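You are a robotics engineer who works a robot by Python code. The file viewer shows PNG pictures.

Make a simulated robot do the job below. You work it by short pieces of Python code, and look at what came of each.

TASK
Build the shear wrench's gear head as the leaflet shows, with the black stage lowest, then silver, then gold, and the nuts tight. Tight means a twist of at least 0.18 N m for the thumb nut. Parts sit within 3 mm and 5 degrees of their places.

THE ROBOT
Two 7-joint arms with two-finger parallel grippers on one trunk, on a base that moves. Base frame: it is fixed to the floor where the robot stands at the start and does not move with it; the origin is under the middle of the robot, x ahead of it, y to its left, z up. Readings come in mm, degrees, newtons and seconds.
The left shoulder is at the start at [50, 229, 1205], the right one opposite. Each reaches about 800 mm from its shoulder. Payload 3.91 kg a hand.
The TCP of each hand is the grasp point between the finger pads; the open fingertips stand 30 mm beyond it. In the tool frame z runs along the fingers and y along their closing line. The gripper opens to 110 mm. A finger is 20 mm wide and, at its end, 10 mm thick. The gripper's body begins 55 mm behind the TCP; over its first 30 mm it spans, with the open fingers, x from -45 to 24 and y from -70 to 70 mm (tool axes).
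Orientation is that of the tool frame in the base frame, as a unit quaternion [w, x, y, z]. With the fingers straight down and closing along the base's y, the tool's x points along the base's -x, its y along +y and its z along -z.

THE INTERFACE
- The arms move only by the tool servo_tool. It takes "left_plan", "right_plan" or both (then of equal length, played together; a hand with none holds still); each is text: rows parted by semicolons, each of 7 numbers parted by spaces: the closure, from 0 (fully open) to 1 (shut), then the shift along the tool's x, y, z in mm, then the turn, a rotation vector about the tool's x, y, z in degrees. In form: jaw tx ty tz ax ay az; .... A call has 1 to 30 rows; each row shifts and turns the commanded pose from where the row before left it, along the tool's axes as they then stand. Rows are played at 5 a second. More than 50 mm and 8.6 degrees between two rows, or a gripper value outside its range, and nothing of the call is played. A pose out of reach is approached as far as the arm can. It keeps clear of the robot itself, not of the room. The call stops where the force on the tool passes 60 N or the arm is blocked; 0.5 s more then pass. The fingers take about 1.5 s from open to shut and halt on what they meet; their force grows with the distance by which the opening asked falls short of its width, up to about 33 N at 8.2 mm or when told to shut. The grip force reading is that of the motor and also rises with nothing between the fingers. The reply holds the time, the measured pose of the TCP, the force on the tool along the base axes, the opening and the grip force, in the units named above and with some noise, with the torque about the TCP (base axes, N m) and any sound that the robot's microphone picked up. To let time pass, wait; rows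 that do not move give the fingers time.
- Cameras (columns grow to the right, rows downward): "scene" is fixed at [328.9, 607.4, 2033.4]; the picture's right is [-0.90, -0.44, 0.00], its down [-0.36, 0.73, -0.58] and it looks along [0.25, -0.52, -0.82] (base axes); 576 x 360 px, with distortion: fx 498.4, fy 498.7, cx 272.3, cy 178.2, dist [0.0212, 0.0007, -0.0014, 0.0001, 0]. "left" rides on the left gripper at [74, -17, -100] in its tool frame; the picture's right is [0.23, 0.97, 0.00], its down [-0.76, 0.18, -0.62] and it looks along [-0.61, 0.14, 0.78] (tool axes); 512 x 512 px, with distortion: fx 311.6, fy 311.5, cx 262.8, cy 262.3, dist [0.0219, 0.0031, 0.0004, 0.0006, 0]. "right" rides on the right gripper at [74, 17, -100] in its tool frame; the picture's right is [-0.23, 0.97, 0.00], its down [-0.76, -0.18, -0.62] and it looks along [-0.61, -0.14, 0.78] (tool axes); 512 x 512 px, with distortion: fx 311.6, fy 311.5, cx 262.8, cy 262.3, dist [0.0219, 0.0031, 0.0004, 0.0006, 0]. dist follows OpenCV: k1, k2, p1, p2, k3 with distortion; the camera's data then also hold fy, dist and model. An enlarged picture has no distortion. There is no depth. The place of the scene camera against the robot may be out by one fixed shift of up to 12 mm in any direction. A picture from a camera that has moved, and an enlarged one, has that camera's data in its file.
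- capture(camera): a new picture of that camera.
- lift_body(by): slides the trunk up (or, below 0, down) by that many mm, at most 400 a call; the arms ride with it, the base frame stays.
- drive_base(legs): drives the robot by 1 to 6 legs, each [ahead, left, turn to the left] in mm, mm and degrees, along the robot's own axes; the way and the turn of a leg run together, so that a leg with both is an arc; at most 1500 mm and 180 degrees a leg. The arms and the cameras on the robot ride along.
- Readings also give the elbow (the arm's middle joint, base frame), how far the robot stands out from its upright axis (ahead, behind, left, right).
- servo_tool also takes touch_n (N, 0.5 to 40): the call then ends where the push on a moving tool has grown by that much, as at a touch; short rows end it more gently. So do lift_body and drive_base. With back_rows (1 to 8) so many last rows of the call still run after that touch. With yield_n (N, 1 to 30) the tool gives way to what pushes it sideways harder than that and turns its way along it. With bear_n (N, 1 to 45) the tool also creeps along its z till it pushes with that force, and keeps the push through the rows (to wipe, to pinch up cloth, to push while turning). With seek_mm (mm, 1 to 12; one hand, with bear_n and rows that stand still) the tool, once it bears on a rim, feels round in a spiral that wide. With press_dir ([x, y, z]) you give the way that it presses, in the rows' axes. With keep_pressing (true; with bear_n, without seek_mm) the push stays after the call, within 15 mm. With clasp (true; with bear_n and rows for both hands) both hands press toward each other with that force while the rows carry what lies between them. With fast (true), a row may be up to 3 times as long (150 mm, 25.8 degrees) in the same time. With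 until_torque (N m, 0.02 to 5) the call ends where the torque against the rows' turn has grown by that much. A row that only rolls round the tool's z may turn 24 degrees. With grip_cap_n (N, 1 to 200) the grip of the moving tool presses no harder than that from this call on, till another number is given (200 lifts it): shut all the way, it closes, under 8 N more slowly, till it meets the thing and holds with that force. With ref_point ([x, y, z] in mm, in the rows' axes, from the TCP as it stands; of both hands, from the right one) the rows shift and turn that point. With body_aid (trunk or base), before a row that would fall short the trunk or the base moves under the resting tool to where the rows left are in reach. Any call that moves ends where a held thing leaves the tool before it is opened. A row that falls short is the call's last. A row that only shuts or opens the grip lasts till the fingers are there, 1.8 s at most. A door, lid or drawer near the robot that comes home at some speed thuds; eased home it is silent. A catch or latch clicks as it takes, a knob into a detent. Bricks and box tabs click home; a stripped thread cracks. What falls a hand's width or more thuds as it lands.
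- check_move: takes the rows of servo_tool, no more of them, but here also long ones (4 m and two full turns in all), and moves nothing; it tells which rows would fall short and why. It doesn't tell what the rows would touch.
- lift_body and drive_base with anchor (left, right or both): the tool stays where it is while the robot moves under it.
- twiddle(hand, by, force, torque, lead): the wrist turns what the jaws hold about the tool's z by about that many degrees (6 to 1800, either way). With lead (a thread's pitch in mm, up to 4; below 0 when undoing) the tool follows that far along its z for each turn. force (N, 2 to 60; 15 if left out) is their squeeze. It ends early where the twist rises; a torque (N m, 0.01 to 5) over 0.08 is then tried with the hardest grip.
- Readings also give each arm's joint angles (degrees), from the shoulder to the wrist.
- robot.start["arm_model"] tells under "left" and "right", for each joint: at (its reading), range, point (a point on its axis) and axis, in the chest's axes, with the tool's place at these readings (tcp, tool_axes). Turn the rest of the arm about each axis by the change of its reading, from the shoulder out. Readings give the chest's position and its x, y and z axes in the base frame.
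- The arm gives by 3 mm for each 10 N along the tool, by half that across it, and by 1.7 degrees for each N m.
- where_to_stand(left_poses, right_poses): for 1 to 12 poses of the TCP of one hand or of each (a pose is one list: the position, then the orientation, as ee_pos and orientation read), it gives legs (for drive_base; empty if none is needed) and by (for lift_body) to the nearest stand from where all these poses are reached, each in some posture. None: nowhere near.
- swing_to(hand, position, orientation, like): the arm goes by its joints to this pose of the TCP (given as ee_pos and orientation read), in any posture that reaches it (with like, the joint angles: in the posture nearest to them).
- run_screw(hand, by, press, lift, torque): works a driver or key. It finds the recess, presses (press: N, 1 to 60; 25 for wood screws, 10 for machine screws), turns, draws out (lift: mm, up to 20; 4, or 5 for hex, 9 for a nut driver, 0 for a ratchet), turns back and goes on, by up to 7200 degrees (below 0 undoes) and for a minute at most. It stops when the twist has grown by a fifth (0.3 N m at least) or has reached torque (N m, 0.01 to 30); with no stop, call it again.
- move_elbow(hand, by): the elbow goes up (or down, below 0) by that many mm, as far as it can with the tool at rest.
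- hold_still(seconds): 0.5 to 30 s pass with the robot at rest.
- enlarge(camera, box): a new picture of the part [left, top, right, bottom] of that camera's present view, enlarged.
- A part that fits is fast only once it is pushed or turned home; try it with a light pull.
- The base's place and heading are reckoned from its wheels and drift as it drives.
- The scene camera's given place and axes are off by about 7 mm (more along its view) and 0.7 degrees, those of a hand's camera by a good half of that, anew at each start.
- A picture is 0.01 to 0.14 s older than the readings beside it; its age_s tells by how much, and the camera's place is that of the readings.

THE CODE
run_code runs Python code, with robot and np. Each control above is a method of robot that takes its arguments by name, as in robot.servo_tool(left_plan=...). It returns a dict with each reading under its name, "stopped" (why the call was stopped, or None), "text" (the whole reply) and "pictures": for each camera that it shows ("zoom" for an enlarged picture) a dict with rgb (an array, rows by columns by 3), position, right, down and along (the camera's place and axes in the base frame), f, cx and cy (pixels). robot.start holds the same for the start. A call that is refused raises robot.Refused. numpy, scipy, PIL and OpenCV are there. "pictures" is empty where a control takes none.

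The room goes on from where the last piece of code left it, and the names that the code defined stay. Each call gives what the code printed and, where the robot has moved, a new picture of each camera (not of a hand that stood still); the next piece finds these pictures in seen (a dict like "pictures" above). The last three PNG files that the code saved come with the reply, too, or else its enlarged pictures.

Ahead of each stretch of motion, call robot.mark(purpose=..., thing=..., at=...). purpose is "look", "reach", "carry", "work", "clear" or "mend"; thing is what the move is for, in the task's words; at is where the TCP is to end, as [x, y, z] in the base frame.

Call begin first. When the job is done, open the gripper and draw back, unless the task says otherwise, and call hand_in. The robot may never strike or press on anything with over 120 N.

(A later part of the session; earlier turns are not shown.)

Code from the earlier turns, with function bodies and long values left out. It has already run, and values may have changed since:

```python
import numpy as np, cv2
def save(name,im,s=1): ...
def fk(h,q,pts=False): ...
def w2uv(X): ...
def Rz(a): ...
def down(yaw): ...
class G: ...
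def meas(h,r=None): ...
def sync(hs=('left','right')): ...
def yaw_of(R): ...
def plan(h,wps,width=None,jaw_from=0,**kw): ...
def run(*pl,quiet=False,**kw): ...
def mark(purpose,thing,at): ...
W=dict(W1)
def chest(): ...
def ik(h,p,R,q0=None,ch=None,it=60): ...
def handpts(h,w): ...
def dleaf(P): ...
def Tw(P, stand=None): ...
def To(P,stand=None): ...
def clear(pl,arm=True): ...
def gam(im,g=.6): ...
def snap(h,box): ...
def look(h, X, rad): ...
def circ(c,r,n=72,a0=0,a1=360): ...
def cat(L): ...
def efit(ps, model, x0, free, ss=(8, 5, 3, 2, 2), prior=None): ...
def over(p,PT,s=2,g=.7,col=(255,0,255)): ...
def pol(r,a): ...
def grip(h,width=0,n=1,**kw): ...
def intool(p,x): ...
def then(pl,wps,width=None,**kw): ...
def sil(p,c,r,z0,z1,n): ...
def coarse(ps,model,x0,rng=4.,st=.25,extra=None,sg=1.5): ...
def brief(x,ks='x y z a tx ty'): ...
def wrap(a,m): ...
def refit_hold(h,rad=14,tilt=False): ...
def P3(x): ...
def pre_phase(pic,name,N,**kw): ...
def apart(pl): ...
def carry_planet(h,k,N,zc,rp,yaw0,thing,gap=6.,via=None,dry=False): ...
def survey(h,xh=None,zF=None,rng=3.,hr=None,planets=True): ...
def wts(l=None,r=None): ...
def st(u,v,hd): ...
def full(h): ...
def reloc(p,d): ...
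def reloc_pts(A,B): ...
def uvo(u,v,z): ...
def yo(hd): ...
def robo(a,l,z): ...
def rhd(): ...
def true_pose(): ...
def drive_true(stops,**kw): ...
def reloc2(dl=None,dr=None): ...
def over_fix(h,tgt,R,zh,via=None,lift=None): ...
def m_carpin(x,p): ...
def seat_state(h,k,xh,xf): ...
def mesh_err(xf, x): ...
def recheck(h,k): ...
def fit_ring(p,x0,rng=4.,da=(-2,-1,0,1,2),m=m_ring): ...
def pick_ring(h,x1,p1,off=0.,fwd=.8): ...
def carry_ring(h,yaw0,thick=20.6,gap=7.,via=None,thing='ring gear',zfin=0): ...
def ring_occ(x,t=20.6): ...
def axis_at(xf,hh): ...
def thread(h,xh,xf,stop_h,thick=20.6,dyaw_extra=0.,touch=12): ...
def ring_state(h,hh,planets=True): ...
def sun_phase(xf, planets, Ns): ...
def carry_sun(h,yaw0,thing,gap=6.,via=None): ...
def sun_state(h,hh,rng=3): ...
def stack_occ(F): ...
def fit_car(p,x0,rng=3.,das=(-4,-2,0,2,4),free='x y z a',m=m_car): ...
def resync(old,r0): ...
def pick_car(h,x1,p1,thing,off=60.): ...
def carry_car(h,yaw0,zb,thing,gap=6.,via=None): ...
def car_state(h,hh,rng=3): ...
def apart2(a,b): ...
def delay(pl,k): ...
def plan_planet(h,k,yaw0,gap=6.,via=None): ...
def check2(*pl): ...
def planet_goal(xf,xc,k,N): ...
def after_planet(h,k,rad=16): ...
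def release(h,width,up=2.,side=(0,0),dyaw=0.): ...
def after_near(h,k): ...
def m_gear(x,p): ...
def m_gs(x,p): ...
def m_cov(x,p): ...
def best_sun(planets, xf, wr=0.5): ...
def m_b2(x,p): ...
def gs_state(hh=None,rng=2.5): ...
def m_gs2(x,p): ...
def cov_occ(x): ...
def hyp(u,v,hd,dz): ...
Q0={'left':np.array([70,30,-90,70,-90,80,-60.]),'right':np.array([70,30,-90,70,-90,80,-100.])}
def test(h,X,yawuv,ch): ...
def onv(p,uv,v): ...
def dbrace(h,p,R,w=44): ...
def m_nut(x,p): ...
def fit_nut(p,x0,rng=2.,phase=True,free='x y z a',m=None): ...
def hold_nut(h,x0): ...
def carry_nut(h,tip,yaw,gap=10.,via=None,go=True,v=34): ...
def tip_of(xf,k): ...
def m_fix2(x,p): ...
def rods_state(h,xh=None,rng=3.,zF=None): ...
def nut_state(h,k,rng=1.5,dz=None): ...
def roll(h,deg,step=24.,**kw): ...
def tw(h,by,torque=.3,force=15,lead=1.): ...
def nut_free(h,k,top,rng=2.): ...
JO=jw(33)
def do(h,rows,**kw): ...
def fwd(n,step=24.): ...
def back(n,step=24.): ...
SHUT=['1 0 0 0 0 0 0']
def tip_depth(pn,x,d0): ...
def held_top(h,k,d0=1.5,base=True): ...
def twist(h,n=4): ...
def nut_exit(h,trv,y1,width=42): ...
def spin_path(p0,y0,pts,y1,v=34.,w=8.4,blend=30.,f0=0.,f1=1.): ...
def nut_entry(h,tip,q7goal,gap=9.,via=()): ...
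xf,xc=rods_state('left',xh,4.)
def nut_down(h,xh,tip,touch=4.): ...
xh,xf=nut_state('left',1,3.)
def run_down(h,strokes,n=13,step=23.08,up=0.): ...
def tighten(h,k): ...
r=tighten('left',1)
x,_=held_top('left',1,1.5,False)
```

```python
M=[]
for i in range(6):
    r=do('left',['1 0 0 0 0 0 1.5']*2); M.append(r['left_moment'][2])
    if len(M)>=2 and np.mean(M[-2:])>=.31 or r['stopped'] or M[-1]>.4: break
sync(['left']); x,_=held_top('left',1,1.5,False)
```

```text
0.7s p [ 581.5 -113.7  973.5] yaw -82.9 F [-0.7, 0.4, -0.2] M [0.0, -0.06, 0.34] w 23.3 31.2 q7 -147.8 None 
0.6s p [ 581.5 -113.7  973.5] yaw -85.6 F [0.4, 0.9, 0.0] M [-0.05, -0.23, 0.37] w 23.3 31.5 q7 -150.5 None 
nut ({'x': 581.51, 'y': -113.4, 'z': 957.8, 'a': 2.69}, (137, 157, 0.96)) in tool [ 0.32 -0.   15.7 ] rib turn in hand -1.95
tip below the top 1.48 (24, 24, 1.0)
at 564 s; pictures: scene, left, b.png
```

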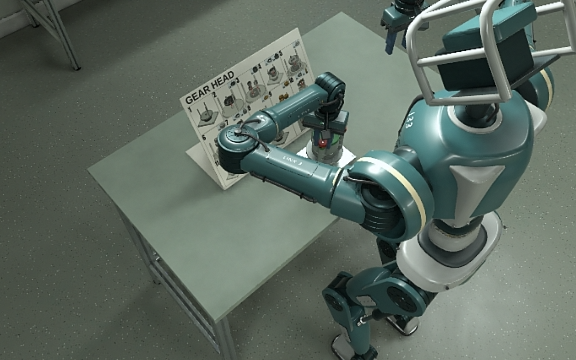

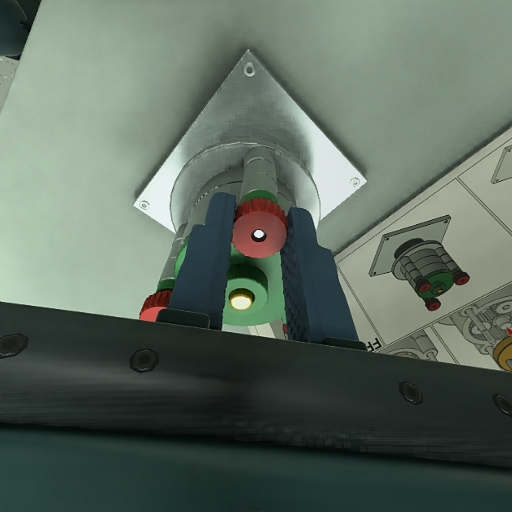

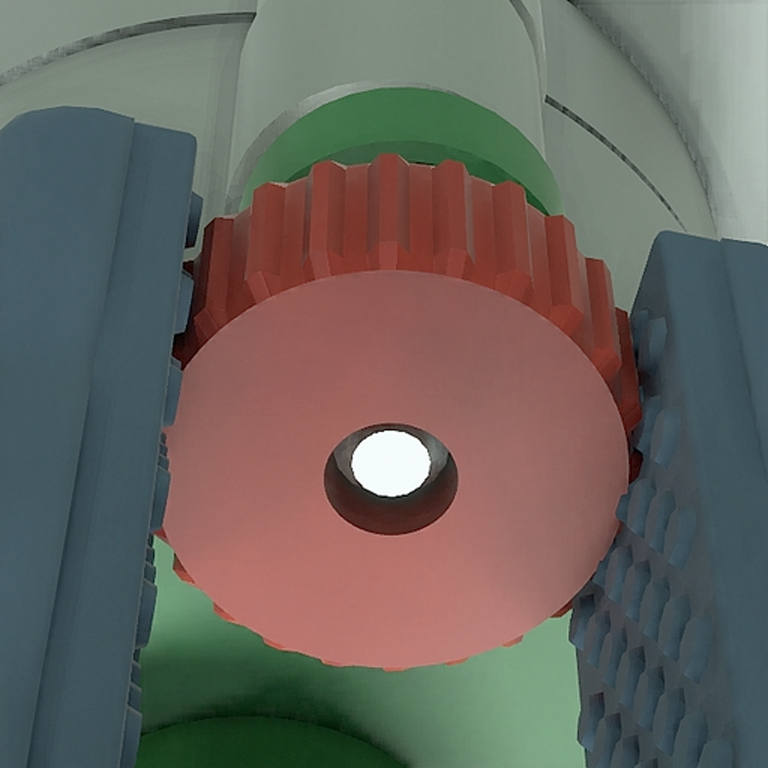

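```python
G.nuts=[1,2]; trv=robo(370,250,1145)
mark('clear','thumb nut',trv); r=do('left',['%.4f 0 0 0 0 0 0'%JO]); G.jaw['left']=JO; sync()
a=nut_exit('left',trv,rhd()+15); clear(a); apart(a)
if check2(a): run(a)
N3=np.r_[W['nut3'][:2],855.]; x_,y_,hd_=G.r['robot x, y, heading']; c_,Rc_=chest(); coff=Rc_.T@(c_-[x_,y_,0]); print(coff)
Q0['right']=np.array([60,90,-70,50,-100,80,-100.])
for (u,v,hd) in ((272,-260,77),(272,-275,77),(272,-290,77),(272,-275,70),(272,-275,85),(272,-275,60)):
    ch=hyp(u,v,hd,0); e,q,da,dh,wd=test('right',N3,0,ch); e2,q2,_,_,wd2=test('right',np.r_[W['tip F'][:2],975.],0,ch); print((u,v,hd),round(e,1),q.round(),'arm-leaf %.0f hand-leaf %.0f wrist %.0f'%(da,dh,wd),'| rod',round(e2,1),q2.round(),round(wd2))
z=snap('scene',[240,10,480,230]); save('b.png',gam(z['rgb'],.7),2)
```

```text
0.5s p [ 581.5 -113.7  973.5] yaw -86.8 F [-0.5, 0.6, 0.5] M [0.0, 0.0, 0.01] w 33.3 0.1 q7 -151.5 None 
exit yaw -86.75929319508583 -9.600000000000001
left clear: hand-leaflet 149 arm-leaflet 232 hand-base 0 ik err 0.2 q [ 108.   61.  -87.  118.  -73.  102. -105.]
hands apart 129
12 rows: every row is in reach
left p [ 680.4   69.  1143.2] uv [609.4 310.4] yaw -9.06 tilt [ 0.22 -0.13] F [0.2, 0.3, -0.5] M [0.0, 0.05, -0.01] w 41.9 0.0 | cmd-p [ 1.69 -0.61  1.8 ] q [ 107   61  -85  118  -73  103 -104] stop None
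[  -3.67    2.5  1206.3 ]
(272, -260, 77) 0.0 [  46.   86.  -89.   40.  -56.   62. -158.] arm-leaf 60 hand-leaf 74 wrist 588 | rod 0.0 [ 60.  86. -67. 123. -96.  85. -66.] 327
(272, -275, 77) 0.3 [  47.   84.  -87.   39.  -59.   63. -156.] arm-leaf 63 hand-leaf 74 wrist 589 | rod 0.0 [ 60.  83. -66. 120. -96.  87. -66.] 338
(272, -290, 77) 0.0 [  47.   82.  -84.   37.  -62.   64. -155.] arm-leaf 65 hand-leaf 74 wrist 591 | rod 0.0 [ 61.  80. -66. 118. -97.  88. -66.] 350
(272, -275, 70) 0.0 [  53.   74.  -76.   34.  -77.   69. -153.] arm-leaf 67 hand-leaf 74 wrist 595 | rod 0.0 [ 62.  70. -66. 115. -99.  92. -67.] 362
(272, -275, 85) 0.1 [  50.   92. -112.   39.  -34.   57. -165.] arm-leaf 50 hand-leaf 74 wrist 588 | rod 0.1 [ 58.  98. -69. 126. -93.  79. -66.] 315
(272, -275, 60) 0.2 [  65.   51.  -71.   13.  -93.   75. -160.] arm-leaf 55 hand-leaf 74 wrist 611 | rod 0.0 [  66.   53.  -67.  106. -103.   97.  -71.] 400
at 567 s; pictures: scene, left, b.png
```

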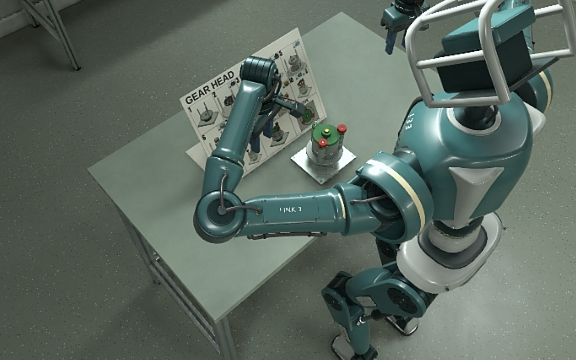

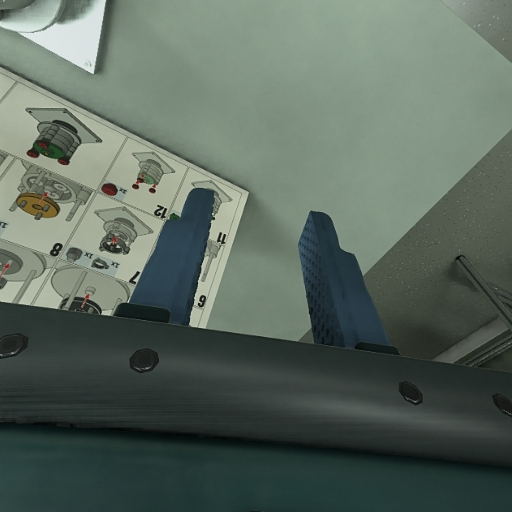

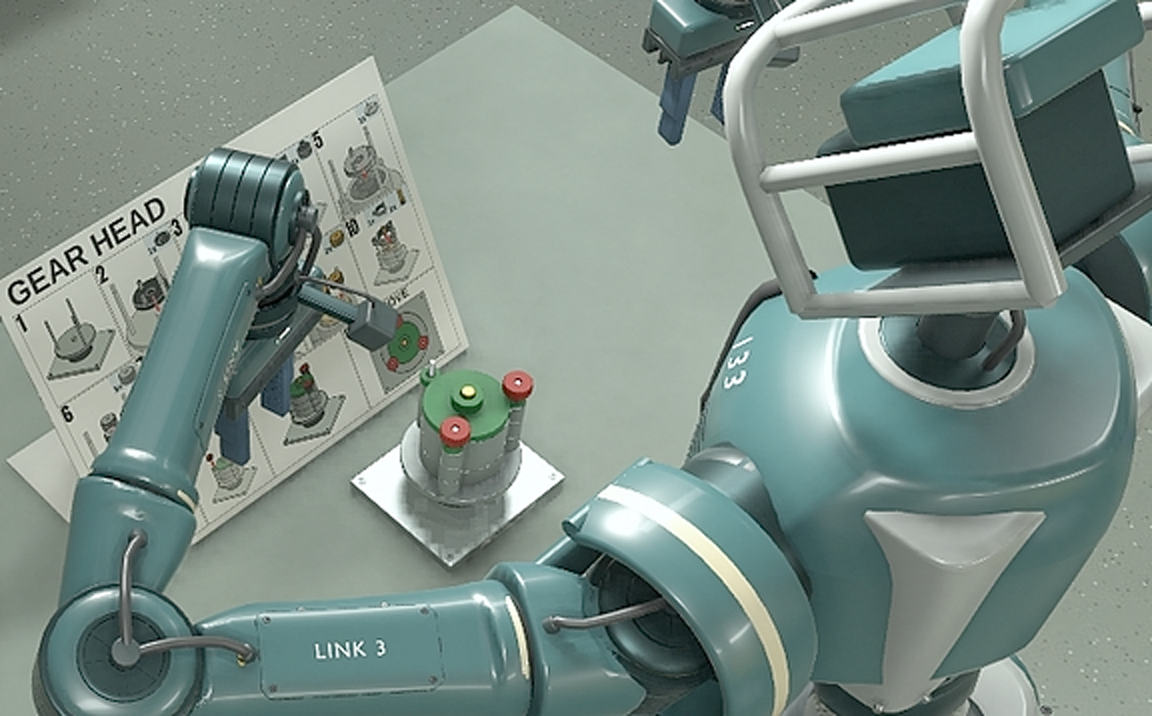

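```python
mark('reach','thumb nut',To(N3))
r=drive_true([st(275,-262,77)])
```

```text
[[-175.5, -189.1, 76.19]]
odometry [123.3, -207.9, 53.3] guess [  39.76 -114.33    2.5 ] took 3.7 None [420.0, 295.0, 552.0, 548.0]
at 571 s; pictures: scene, right, left
```

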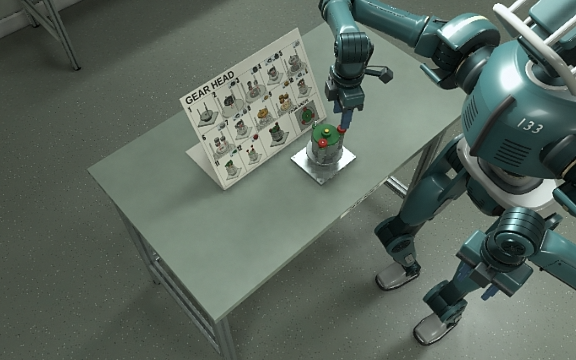

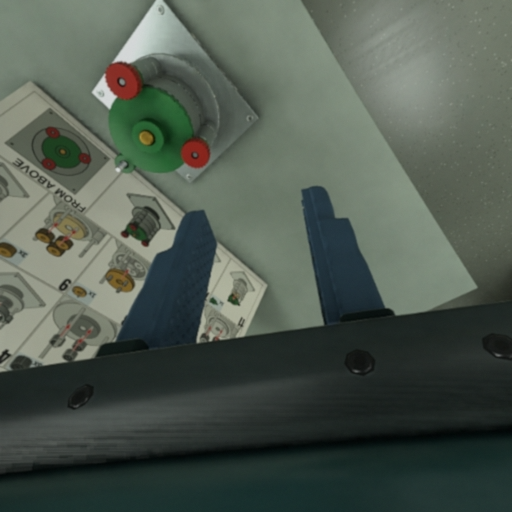

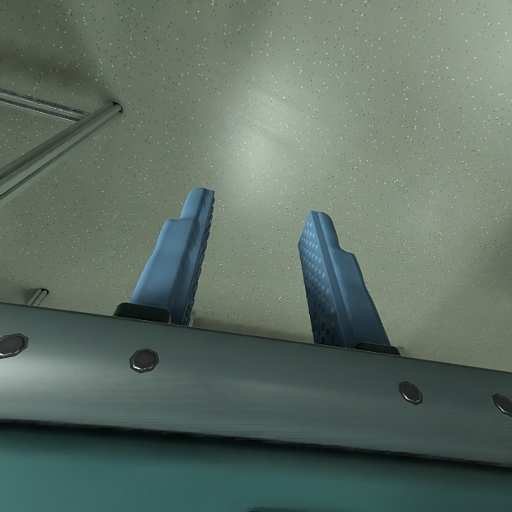

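```python
reloc2(None,{'bolt nR':(161.5,10.5),'bolt nL':(249.5,118.5),'bolt fR':(100.5,94),'bolt fL':(189,177)})
xf,xc=rods_state('right',None,4.,871.); G.xfF=dict(xf)
g3=To(N3); R=down(yo(-15)); hv=np.r_[g3[:2],893.]
a=plan('right',[(uvo(740,-150,1110),down(yo(25))),(uvo(880,-262,1020),down(yo(-5))),(uvo(1030,-245,925),R),(hv,R)],width=42,blend=45,v=36)
clear(a); check2(a)
q=None
for p,R_ in a['poses']:
    q,e=ik('right',p,R_,q); J=fk('right',q,True)[2]; print(w2uv(Tw(p)).round(),round(p[2]),q.round(),round(np.linalg.norm(J[5]-J[1])),round(dleaf(Tw(handpts('right',44)@R_.T+p)).min()))
```

```text
stand [  37.49 -109.43    2.54] res [[0.1, 0.8], [0.0, -0.9], [0.3, 0.6], [-0.4, -0.4]]
robot truly at [ 271.24 -258.62] 77.04480547696744
cover ({'x': 582.65, 'y': -144.11, 'z': 937.7, 'a': -23.77}, (191, 214, 0.87)) base ({'x': 582.2, 'y': -144.48, 'z': 868.32, 'a': -23.96, 'tx': 0.18, 'ty': 0.3}, (150, 864, 0.87)) cover off [0.08 0.59 0.63]
right clear: hand-leaflet 32 arm-leaflet 73 hand-base 131 ik err 0.3 q [ 106.   92. -138.   47.  -68.   67. -138.]
21 rows: every row is in reach
[594.  26.] 1143 [101.  63. -76. 123. -73. 107. -99.] 328 268
[615.  -0.] 1138 [101.  70. -76. 127. -72. 107. -97.] 310 247
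[637. -26.] 1133 [100.  78. -75. 130. -72. 107. -96.] 295 227
[659. -53.] 1128 [100.  85. -75. 132. -72. 108. -97.] 284 207
[681. -79.] 1123 [100.  93. -75. 134. -72. 108. -98.] 277 188
[ 702. -105.] 1118 [ 100.  101.  -75.  134.  -73.  109. -100.] 273 168
[ 724. -130.] 1113 [ 100.  108.  -75.  134.  -75.  110. -103.] 274 150
[ 747. -154.] 1104 [ 100.  115.  -77.  133.  -77.  109. -106.] 280 133
[ 770. -174.] 1091 [  99.  120.  -79.  131.  -81.  107. -109.] 290 117
[ 794. -193.] 1075 [  99.  124.  -82.  128.  -84.  105. -112.] 303 93
[ 818. -212.] 1060 [  98.  127.  -85.  124.  -88.  103. -114.] 320 67
[ 842. -232.] 1044 [  98.  130.  -88.  120.  -90.  100. -116.] 340 45
[ 866. -248.] 1029 [  98.  131.  -90.  115.  -92.   98. -117.] 362 36
[ 893. -257.] 1012 [  98.  129.  -93.  109.  -94.   95. -118.] 388 44
[ 921. -257.] 994 [  99.  126.  -97.  102.  -95.   91. -120.] 416 40
[ 949. -254.] 976 [ 100.  122. -101.   94.  -95.   88. -121.] 446 43
[ 978. -251.] 958 [ 101.  118. -105.   85.  -95.   85. -123.] 477 46
[1007. -248.] 939 [ 103.  113. -110.   75.  -93.   81. -126.] 508 35
[1034. -240.] 921 [ 105.  106. -117.   64.  -88.   77. -129.] 538 32
[1057. -225.] 901 [ 107.   97. -130.   52.  -77.   70. -135.] 565 51
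[1066. -218.] 893 [ 106.   92. -138.   47.  -68.   67. -138.] 576 61
at 571 s; pictures: scene, a.png
```

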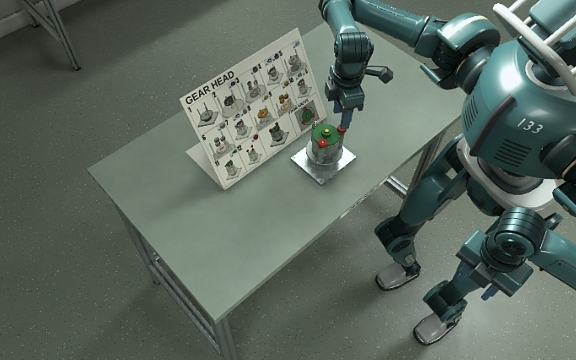

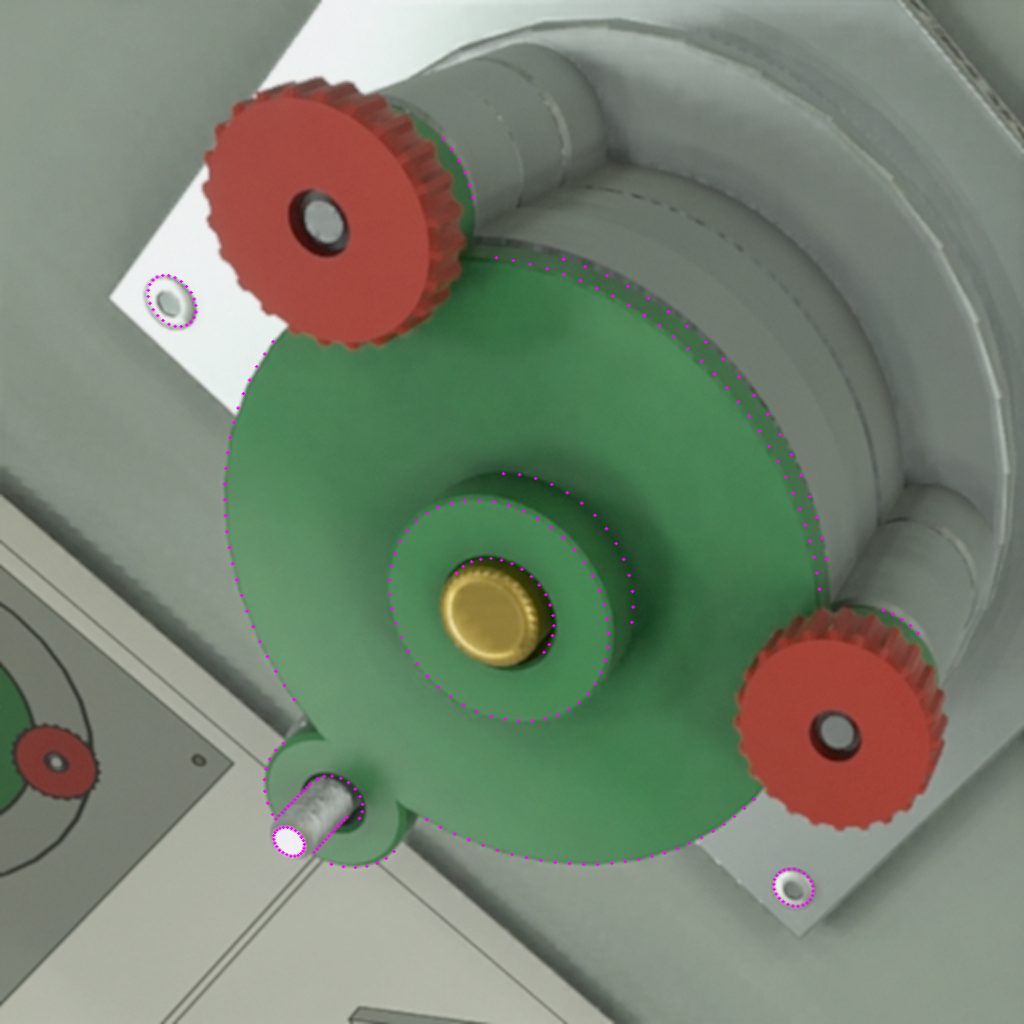

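```python
a=plan('right',[(uvo(740,-160,1110),down(yo(25))),(uvo(880,-277,1020),down(yo(-5))),(uvo(1035,-258,925),R),(hv,R)],width=42,blend=45,v=36)
clear(a); ok=check2(then(a,[(g3,R)]))
if ok:
    mark('reach','thumb nut',g3); run(a); print(G.r['right_elbow'],w2uv(Tw(np.array(G.r['right_elbow']))))
    pm=look('right',np.r_[g3[:2],834.],28); xm=fit_nut(pm,dict(x=g3[0],y=g3[1],z=837.),7.); print(brief(xm),P3(xm)-g3)
    save('a.png',over(pm,m_nut(xm,pm),1.6))
```

```text
right clear: hand-leaflet 42 arm-leaflet 73 hand-base 133 ik err 0.3 q [ 110.   93. -141.   47.  -68.   67. -138.]
22 rows: every row is in reach
right p [ 867.4 -490.7  892.3] uv [ 986.1 -143.8] yaw -38.64 tilt [-0.18  0.18] F [-0.4, -0.6, -0.3] M [0.02, -0.03, -0.01] w 42.2 0.1 | cmd-p [-0.32 -0.41  0.7 ] q [  87   91 -122   46  -64   66 -139] stop None
[588.7, -487.3, 1199.8] [ 809.75 -326.96]
({'x': 869.1, 'y': -492.02, 'z': 836.64, 'a': 6.79}, (154, 157, 0.97)) [  2.02  -0.91 -18.36]
at 575 s; pictures: scene, right, a.png
```

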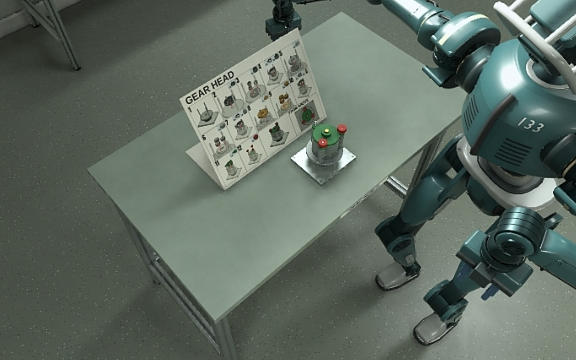

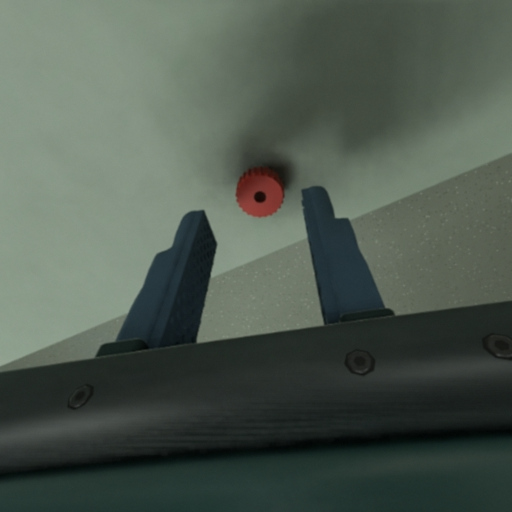

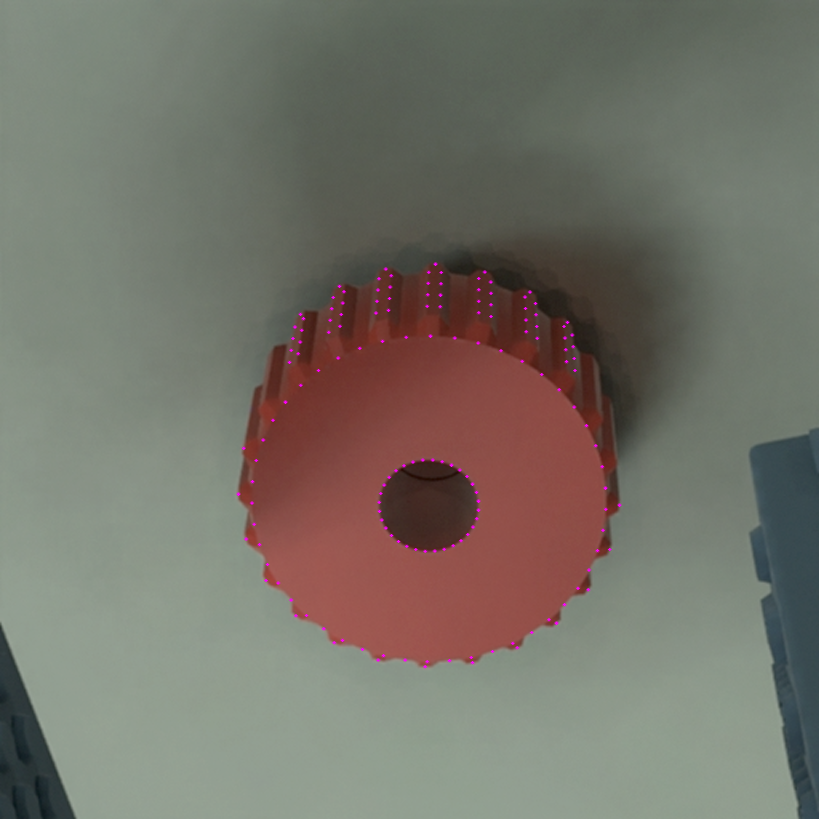

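```python
g=P3(xm)+[0,0,18.8]; R=G.cmd['right'][1]
run(plan('right',[(g+[0,0,22],R),(g,R)],width=40,v=16,blend=8))
pm2=look('right',P3(xm)-[0,0,4],22); xm2=fit_nut(pm2,xm); t=intool(pm2,xm2); print(brief(xm2),t)
if np.hypot(t[0],t[1])<1.3:
    grip('right',grip_cap_n=200); pm3,xm3=hold_nut('right',xm2); print('tilt',brief(efit(pm3,m_nut,dict(xm3,tx=0.,ty=0.),'x y z a tx ty',(3,2,2)))); save('a.png',over(pm3,m_nut(xm3,pm3),1.6))
    H=G.hold['right']; tip=tip_of(G.xfF,0); R1=down(yo(84)); tcp=np.r_[tip[:2],tip[2]+10+17]-R1@H['t']; p0=G.cmd['right'][0]
    a=plan('right',[(p0+[0,0,35],R),(uvo(1035,-258,925),R),(uvo(880,-277,1020),down(yo(-5))),(uvo(750,-190,1050),down(yo(28))),(tcp+[0,0,45],down(yo(80))),(tcp+[0,0,14],R1)],blend=35,v=36,w=8); a=then(a,[(tcp,R1)],v=14,ease=False)
    clear(a); print(len(a['poses'])); ok=check2(a); q=None
    for p,R_ in a['poses']:
        q,e=ik('right',p,R_,q); J=fk('right',q,True)[2]; print(w2uv(Tw(p)).round(),round(p[2]),q.round(),round(np.linalg.norm(J[5]-J[1])),round(dleaf(Tw(handpts('right',26)@R_.T+p)).min()))
```

```text
right p [ 869.2 -491.7  855.8] uv [ 988.2 -144.1] yaw -38.64 tilt [-0.08 -0.22] F [0.0, 0.4, 0.6] M [0.04, 0.01, -0.02] w 39.6 0.0 | cmd-p [-0.1  -0.32 -0.36] q [  78   85 -127   40  -49   60 -144] stop None
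({'x': 869.45, 'y': -492.3, 'z': 836.96, 'a': 6.79}, (150, 157, 0.93)) [-0.44  0.06 18.48]
right p [ 869.4 -492.2  855.8] uv [ 988.6 -144.5] yaw -38.65 tilt [-0.11  0.04] F [-0.14, 0.26, -0.15] M [-0.02, 0.03, 0.0] w 24.6 33.0 | cmd-p [-0.3   0.18 -0.36] q [  77   85 -127   40  -48   60 -145] stop None
right in hand ({'x': 868.96, 'y': -491.95, 'z': 837.44, 'a': 6.61}, (137, 157, 0.9)) [ 0.12 -0.01 18.01]
tilt ({'x': 868.97, 'y': -491.96, 'z': 837.4, 'a': 6.62, 'tx': -0.05, 'ty': -0.07}, (138, 157, 0.89))
right clear: hand-leaflet 42 arm-leaflet 66 hand-base 13 ik err 0.2 q [  83.   87.  -86.  124.  -92.   87. -150.]
22
22 rows: every row is in reach
[1068. -218.] 876 [  84.   89. -125.   43.  -57.   63. -142.] 582 70
[1057. -232.] 902 [  92.   97. -119.   53.  -73.   69. -136.] 565 52
[1036. -252.] 922 [  94.  106. -112.   63.  -83.   73. -131.] 540 42
[1010. -261.] 940 [  93.  113. -106.   74.  -87.   77. -128.] 511 49
[ 980. -265.] 959 [  92.  118. -101.   84.  -90.   80. -125.] 479 59
[ 950. -268.] 977 [  90.  123.  -97.   94.  -91.   83. -123.] 447 55
[ 920. -272.] 995 [  90.  128.  -94.  102.  -91.   86. -121.] 416 54
[ 891. -273.] 1012 [  89.  132.  -91.  109.  -90.   89. -120.] 386 60
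[ 861. -264.] 1024 [  89.  134.  -88.  116.  -89.   90. -120.] 357 51
[ 833. -245.] 1031 [  89.  134.  -87.  123.  -88.   91. -121.] 329 55
[ 804. -226.] 1038 [  89.  132.  -85.  128.  -87.   93. -121.] 302 81
[ 775. -207.] 1044 [  89.  130.  -83.  134.  -85.   94. -121.] 278 101
[ 754. -185.] 1048 [  89.  126.  -82.  137.  -84.   95. -121.] 263 113
[ 743. -161.] 1049 [  89.  120.  -82.  137.  -84.   95. -123.] 262 108
[ 737. -134.] 1048 [  88.  114.  -82.  136.  -85.   94. -125.] 268 102
[ 731. -108.] 1047 [  88.  107.  -82.  134.  -85.   94. -129.] 276 105
[725. -82.] 1046 [  88.  101.  -82.  131.  -86.   94. -133.] 287 109
[719. -56.] 1045 [  88.   95.  -82.  129.  -86.   94. -138.] 300 115
[713. -30.] 1044 [  88.   90.  -82.  126.  -87.   95. -143.] 315 121
[710. -16.] 1026 [  86.   87.  -84.  124.  -89.   92. -148.] 322 116
[710. -16.] 1012 [  84.   87.  -85.  124.  -91.   90. -150.] 322 109
[710. -16.] 998 [  83.   87.  -86.  124.  -92.   87. -150.] 322 103
at 577 s; pictures: scene, right, a.png
```

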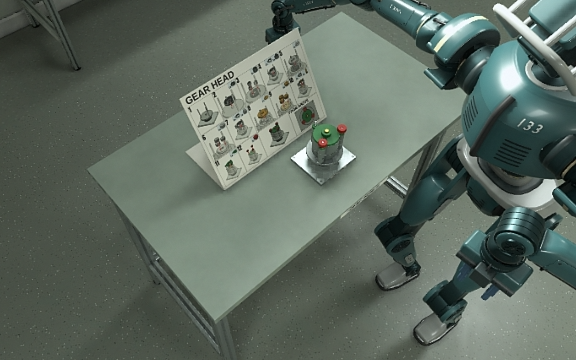

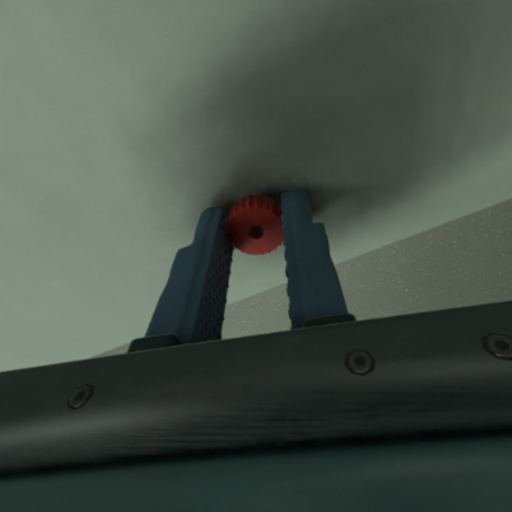

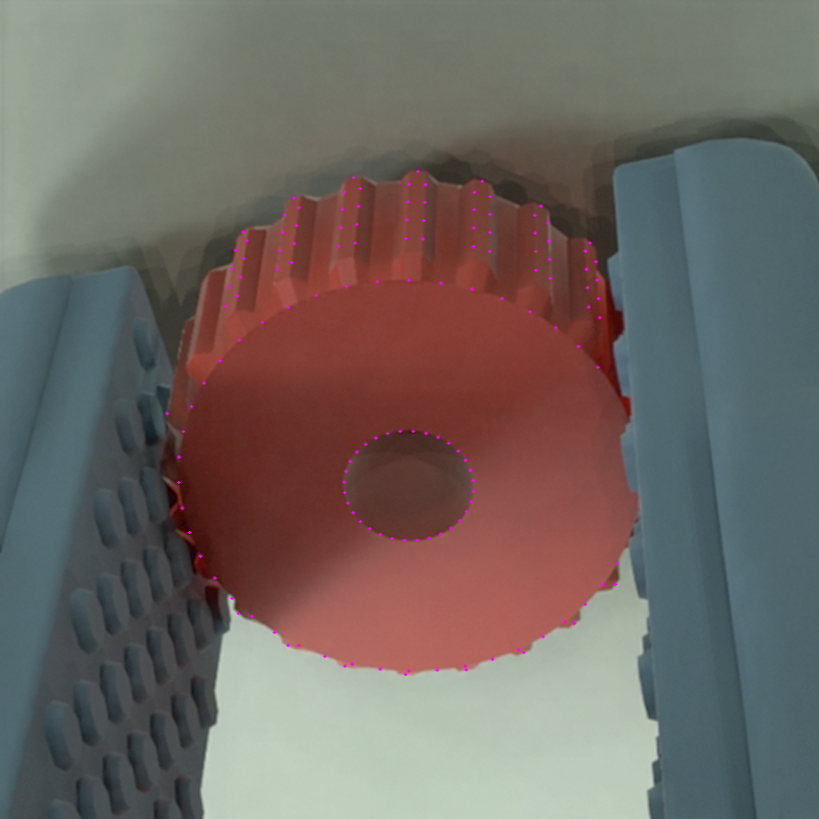

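```python
mark('carry','thumb nut',tcp-[0,0,21.5]); run(a); print(w2uv(Tw(np.array(G.r['right_elbow']))),G.r['right_elbow'][2])
ph,xh=refit_hold('right',22,True); xf,xc=rods_state('right',xh,4.,869.5); print('nut - tip',P3(xh)-tip_of(xf,0),'by cover',P3(xh)-(P3(xc)-[.45,.6,0]+pol(44,xc['a'])+[0,0,16.25]))
for yw in range(0,360,30):
    R_=down(yw); print(round(dleaf(Tw(handpts('right',33)@R_.T+G.cmd['right'][0]-[0,0,26])).min()),end=' ')
```

```text
right p [ 622.7 -164.3  998.6] uv [640.  72.] yaw 60.26 tilt [0.2  0.12] F [-0.5, 0.1, -0.6] M [0.02, 0.03, -0.01] w 24.4 33.2 | cmd-p [ 0.21  1.79 -0.27] q [  70   87  -73  124  -93   88 -150] stop None
[ 816.86 -301.66] 1197.8
held ({'x': 622.8, 'y': -162.75, 'z': 980.07, 'a': 103.86}, (130, 157, 0.94)) moved in hand [0.16 0.01 0.25] -1.73
  tilt ({'x': 622.82, 'y': -162.73, 'z': 980.04, 'a': 103.86, 'tx': 0.07, 'ty': -0.06}, (130, 157, 0.95))
cover ({'x': 582.34, 'y': -145.14, 'z': 938.13, 'a': -23.83}, (189, 209, 0.74)) base ({'x': 582.58, 'y': -144.49, 'z': 875.61, 'a': -25.06, 'tx': -0.0, 'ty': 0.0}, (27, 312, 0.81)) cover off [-0.25 -0.66 -6.23]
nut - tip [ 0.36  0.37 19.46] by cover [ 0.67  0.77 25.69]
97 87 87 86 89 73 67 85 87 86 91 105
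at 582 s; pictures: scene, right, a.png
```

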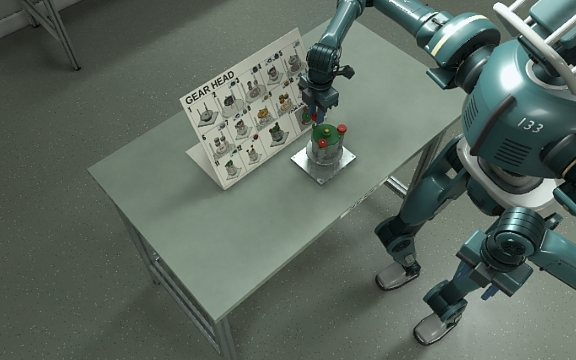

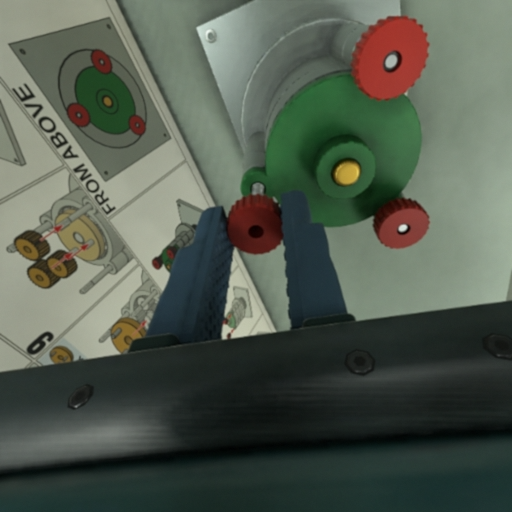

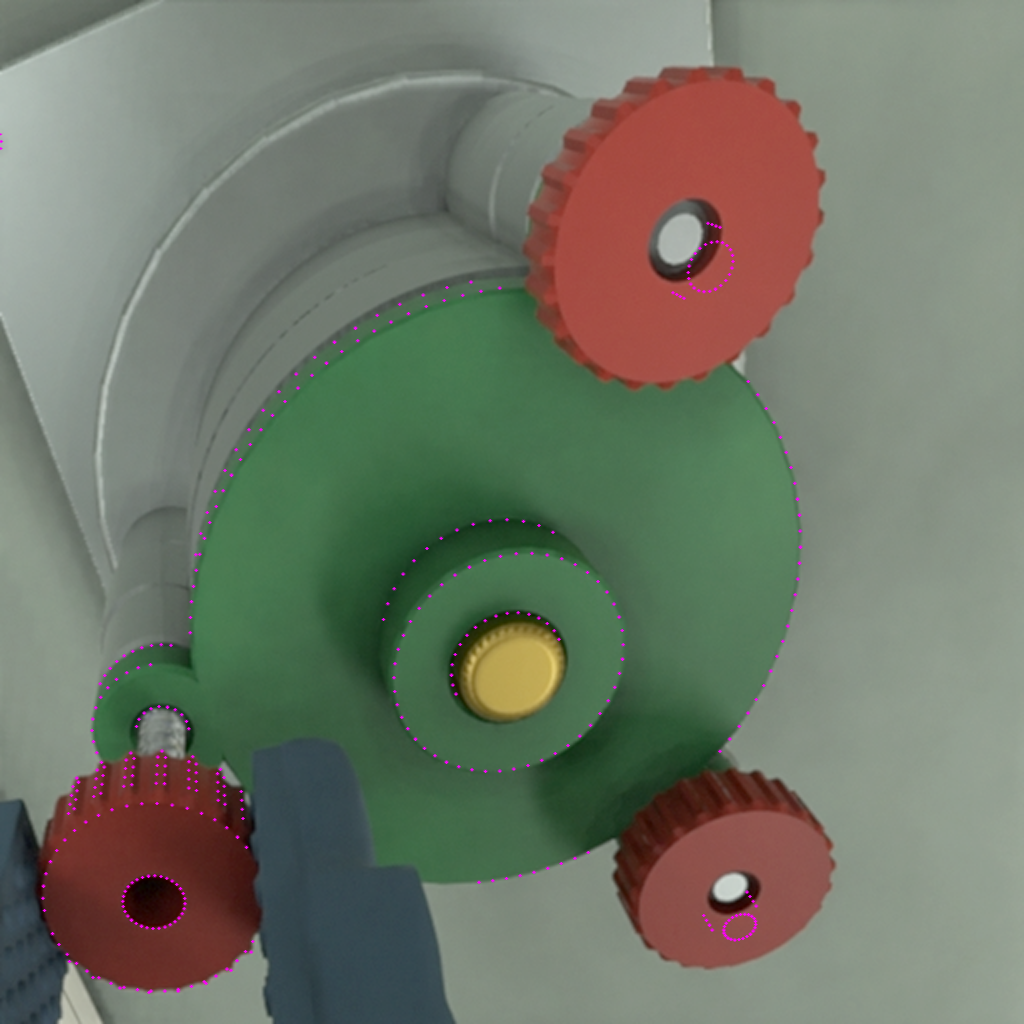

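```python
F=dict(x=xc['x']-.45,y=xc['y']-.6,z=xc['z']-68.75,a=xc['a'],tx=0.,ty=0.)
P1=look('right',tip_of(F,1),18); P2=look('right',tip_of(F,2),18); P0=look('right',tip_of(F,0)-[0,0,13],14); PB=look('right',P3(F)+Rz(F['a'])@np.array([57,-67,-39.27]),12)
def m_rods(x,p):
    c=P3(x)
    if p is P0: return cat(sil(p,c+pol(44,x['a']),2.98,69.8,74.5,12))
    if p is PB: return circ(c+Rz(x['a'])@np.array([57,-66.97,-39.27]),3.78,24)
    q=c+pol(44,x['a']+(120 if p is P1 else 240)); return cat([circ(q+[0,0,85],1.98,24),circ(q+[0,0,86.45],11.99,36),circ(q+[0,0,86.45],3.38,24)])
PS=[P0,P1,P2,PB]; y=coarse(PS,m_rods,F,1.2,.15); y=efit(PS,m_rods,y,'x y z a',(10,7,5,3,2,2)); print(brief(y),'cover off',P3(xc)-P3(y)-[0,0,68.75])
ph=look('right',P3(xh)-[0,0,4],20); xh=fit_nut(ph,xh,1.); print(brief(xh),intool(ph,xh),'nut - tip',P3(xh)-tip_of(y,0))
save('a.png',np.vstack([np.hstack([over(p,m_rods(y,p),1) for p in PS[:2]]),np.hstack([over(p,m_rods(y,p),1) for p in PS[2:]])]))
```

```text
({'x': 581.89, 'y': -145.6, 'z': 869.4, 'a': -23.8, 'tx': 0.0, 'ty': 0.0}, (213, 216, 0.91)) cover off [ 0.44  0.46 -0.02]
({'x': 622.8, 'y': -162.75, 'z': 980.08, 'a': 103.88}, (134, 157, 0.96)) [ 0.28  0.   18.24] nut - tip [ 0.65  0.61 25.68]
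at 582 s; pictures: a.png
```

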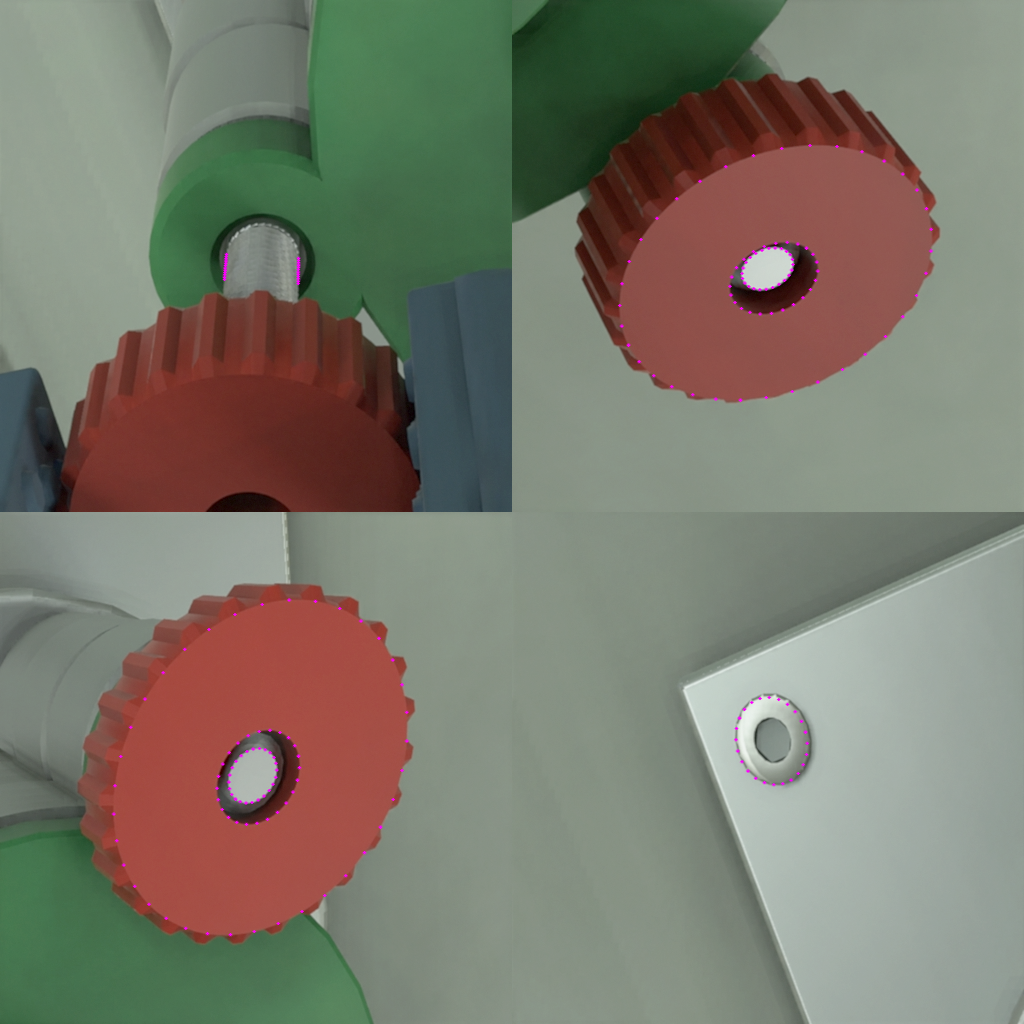

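```python
G.Fh['right']=dict(y); G.hold['right'].update(x=xh,t=intool(ph,xh),a=xh['a']-yaw_of(ph['Rt']))
r=nut_down('right',xh,tip_of(y,0))
x,_=held_top('right',0,5.5,False); print('nut - tip',P3(x)-tip_of(y,0))
```

```text
shift [-0.65 -0.61 -8.68]
right p [ 622.3 -162.   979.8] uv [638.8  74. ] yaw 60.16 tilt [0.14 0.21] F [-0.1, -0.9, -0.4] M [-0.02, 0.01, 0.0] w 24.4 32.8 | cmd-p [-0.04 -1.12 -5.45] q [  67   86  -74  124  -95   85 -150] stop stopped in row 13 (right hand): the force on the tool changed by as much as was asked; the commanded pose now lies on the row's line, as far along as the tool got
nut ({'x': 622.31, 'y': -162.09, 'z': 961.3, 'a': -0.68}, (137, 157, 0.94)) in tool [ 0.12 -0.02 18.5 ] rib turn in hand -0.78
tip below the top 5.47 (12, 24, 1.0)
nut - tip [0.16 1.27 6.89]
at 585 s; pictures: scene, right, b.png
```

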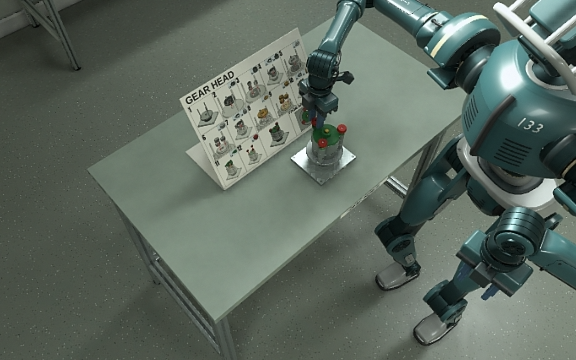

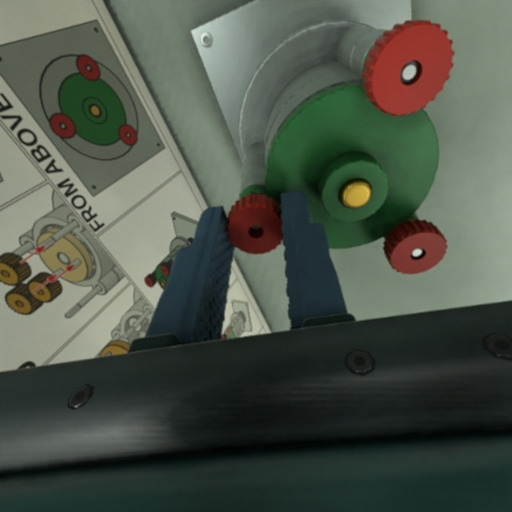

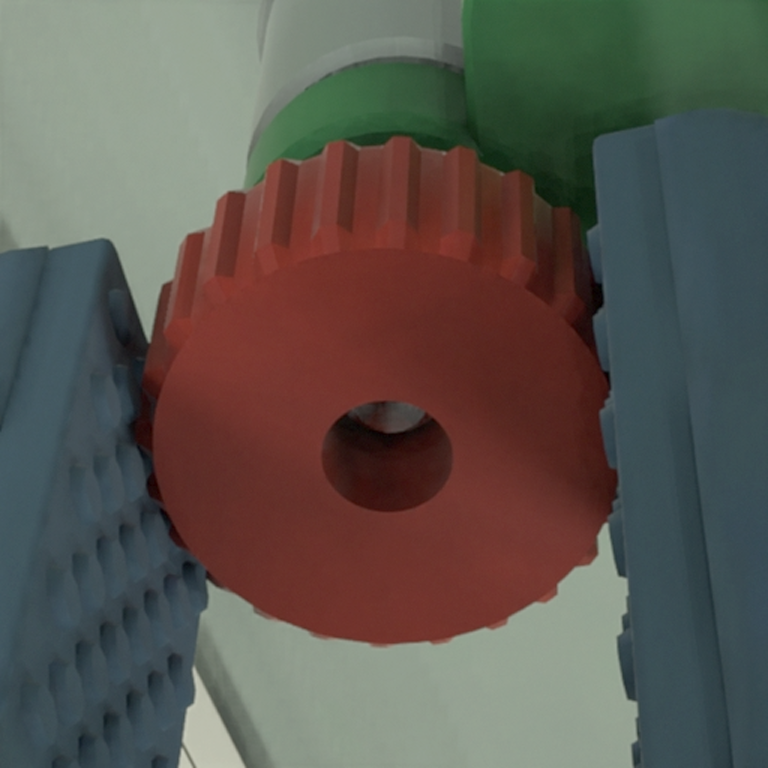

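```python
rows=['1 0 0 0 0 0 23.08']*13; t=robot.check_move(right_plan='; '.join(rows))['text']; print(t)
if t.startswith('every'):
    mark('work','thumb nut',G.cmd['right'][0]-[0,0,4])
    r=do('right',rows,bear_n=3.5,until_torque=.12,ref_point=[.1,0,0]); sync(['right']); print(w2uv(Tw(np.array(G.r['right_elbow']))),G.r['right_elbow'][2])
    H=G.hold['right']; p,R=G.cmd['right']; t=p+R@H['t']; pn=look('right',t-[0,0,4],20); x=fit_nut(pn,dict(x=t[0],y=t[1],z=t[2]),1.5); d=tip_depth(pn,x,5.); print(intool(pn,x))
    if not r['stopped'] and d<5.0:
        r=run_down('right',2,up=.8); x,_=held_top('right',0,3.,False)
```

```text
every row is in reach
3.5s p [ 622.6 -162.8  978. ] yaw 120.1 F [2.2, -1.5, 2.0] M [0.08, -0.15, 0.02] w 24.4 32.6 q7 150.4 None 
[ 815.3  -299.61] 1192.6
tip below the top 4.53 (13, 24, 0.69)
[ 0.17 -0.03 18.37]
7.3s p [ 621.8 -162.8  977.3] yaw 120.4 F [2.0, -0.5, 0.1] M [0.12, -0.2, -0.01] w 23.8 12.6 q7 149.9 None 
7.5s p [ 622.1 -163.5  975.2] yaw 120.0 F [4.6, -1.7, 4.0] M [0.0, -0.01, 0.0] w 25.3 12.5 q7 150.5 None 
nut ({'x': 622.16, 'y': -163.44, 'z': 957.94, 'a': -1.39}, (144, 157, 0.96)) in tool [-0.11 -0.03 17.26] rib turn in hand -1.30
tip below the top 2.88 (21, 24, 0.67)
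at 603 s; pictures: scene, right, b.png
```

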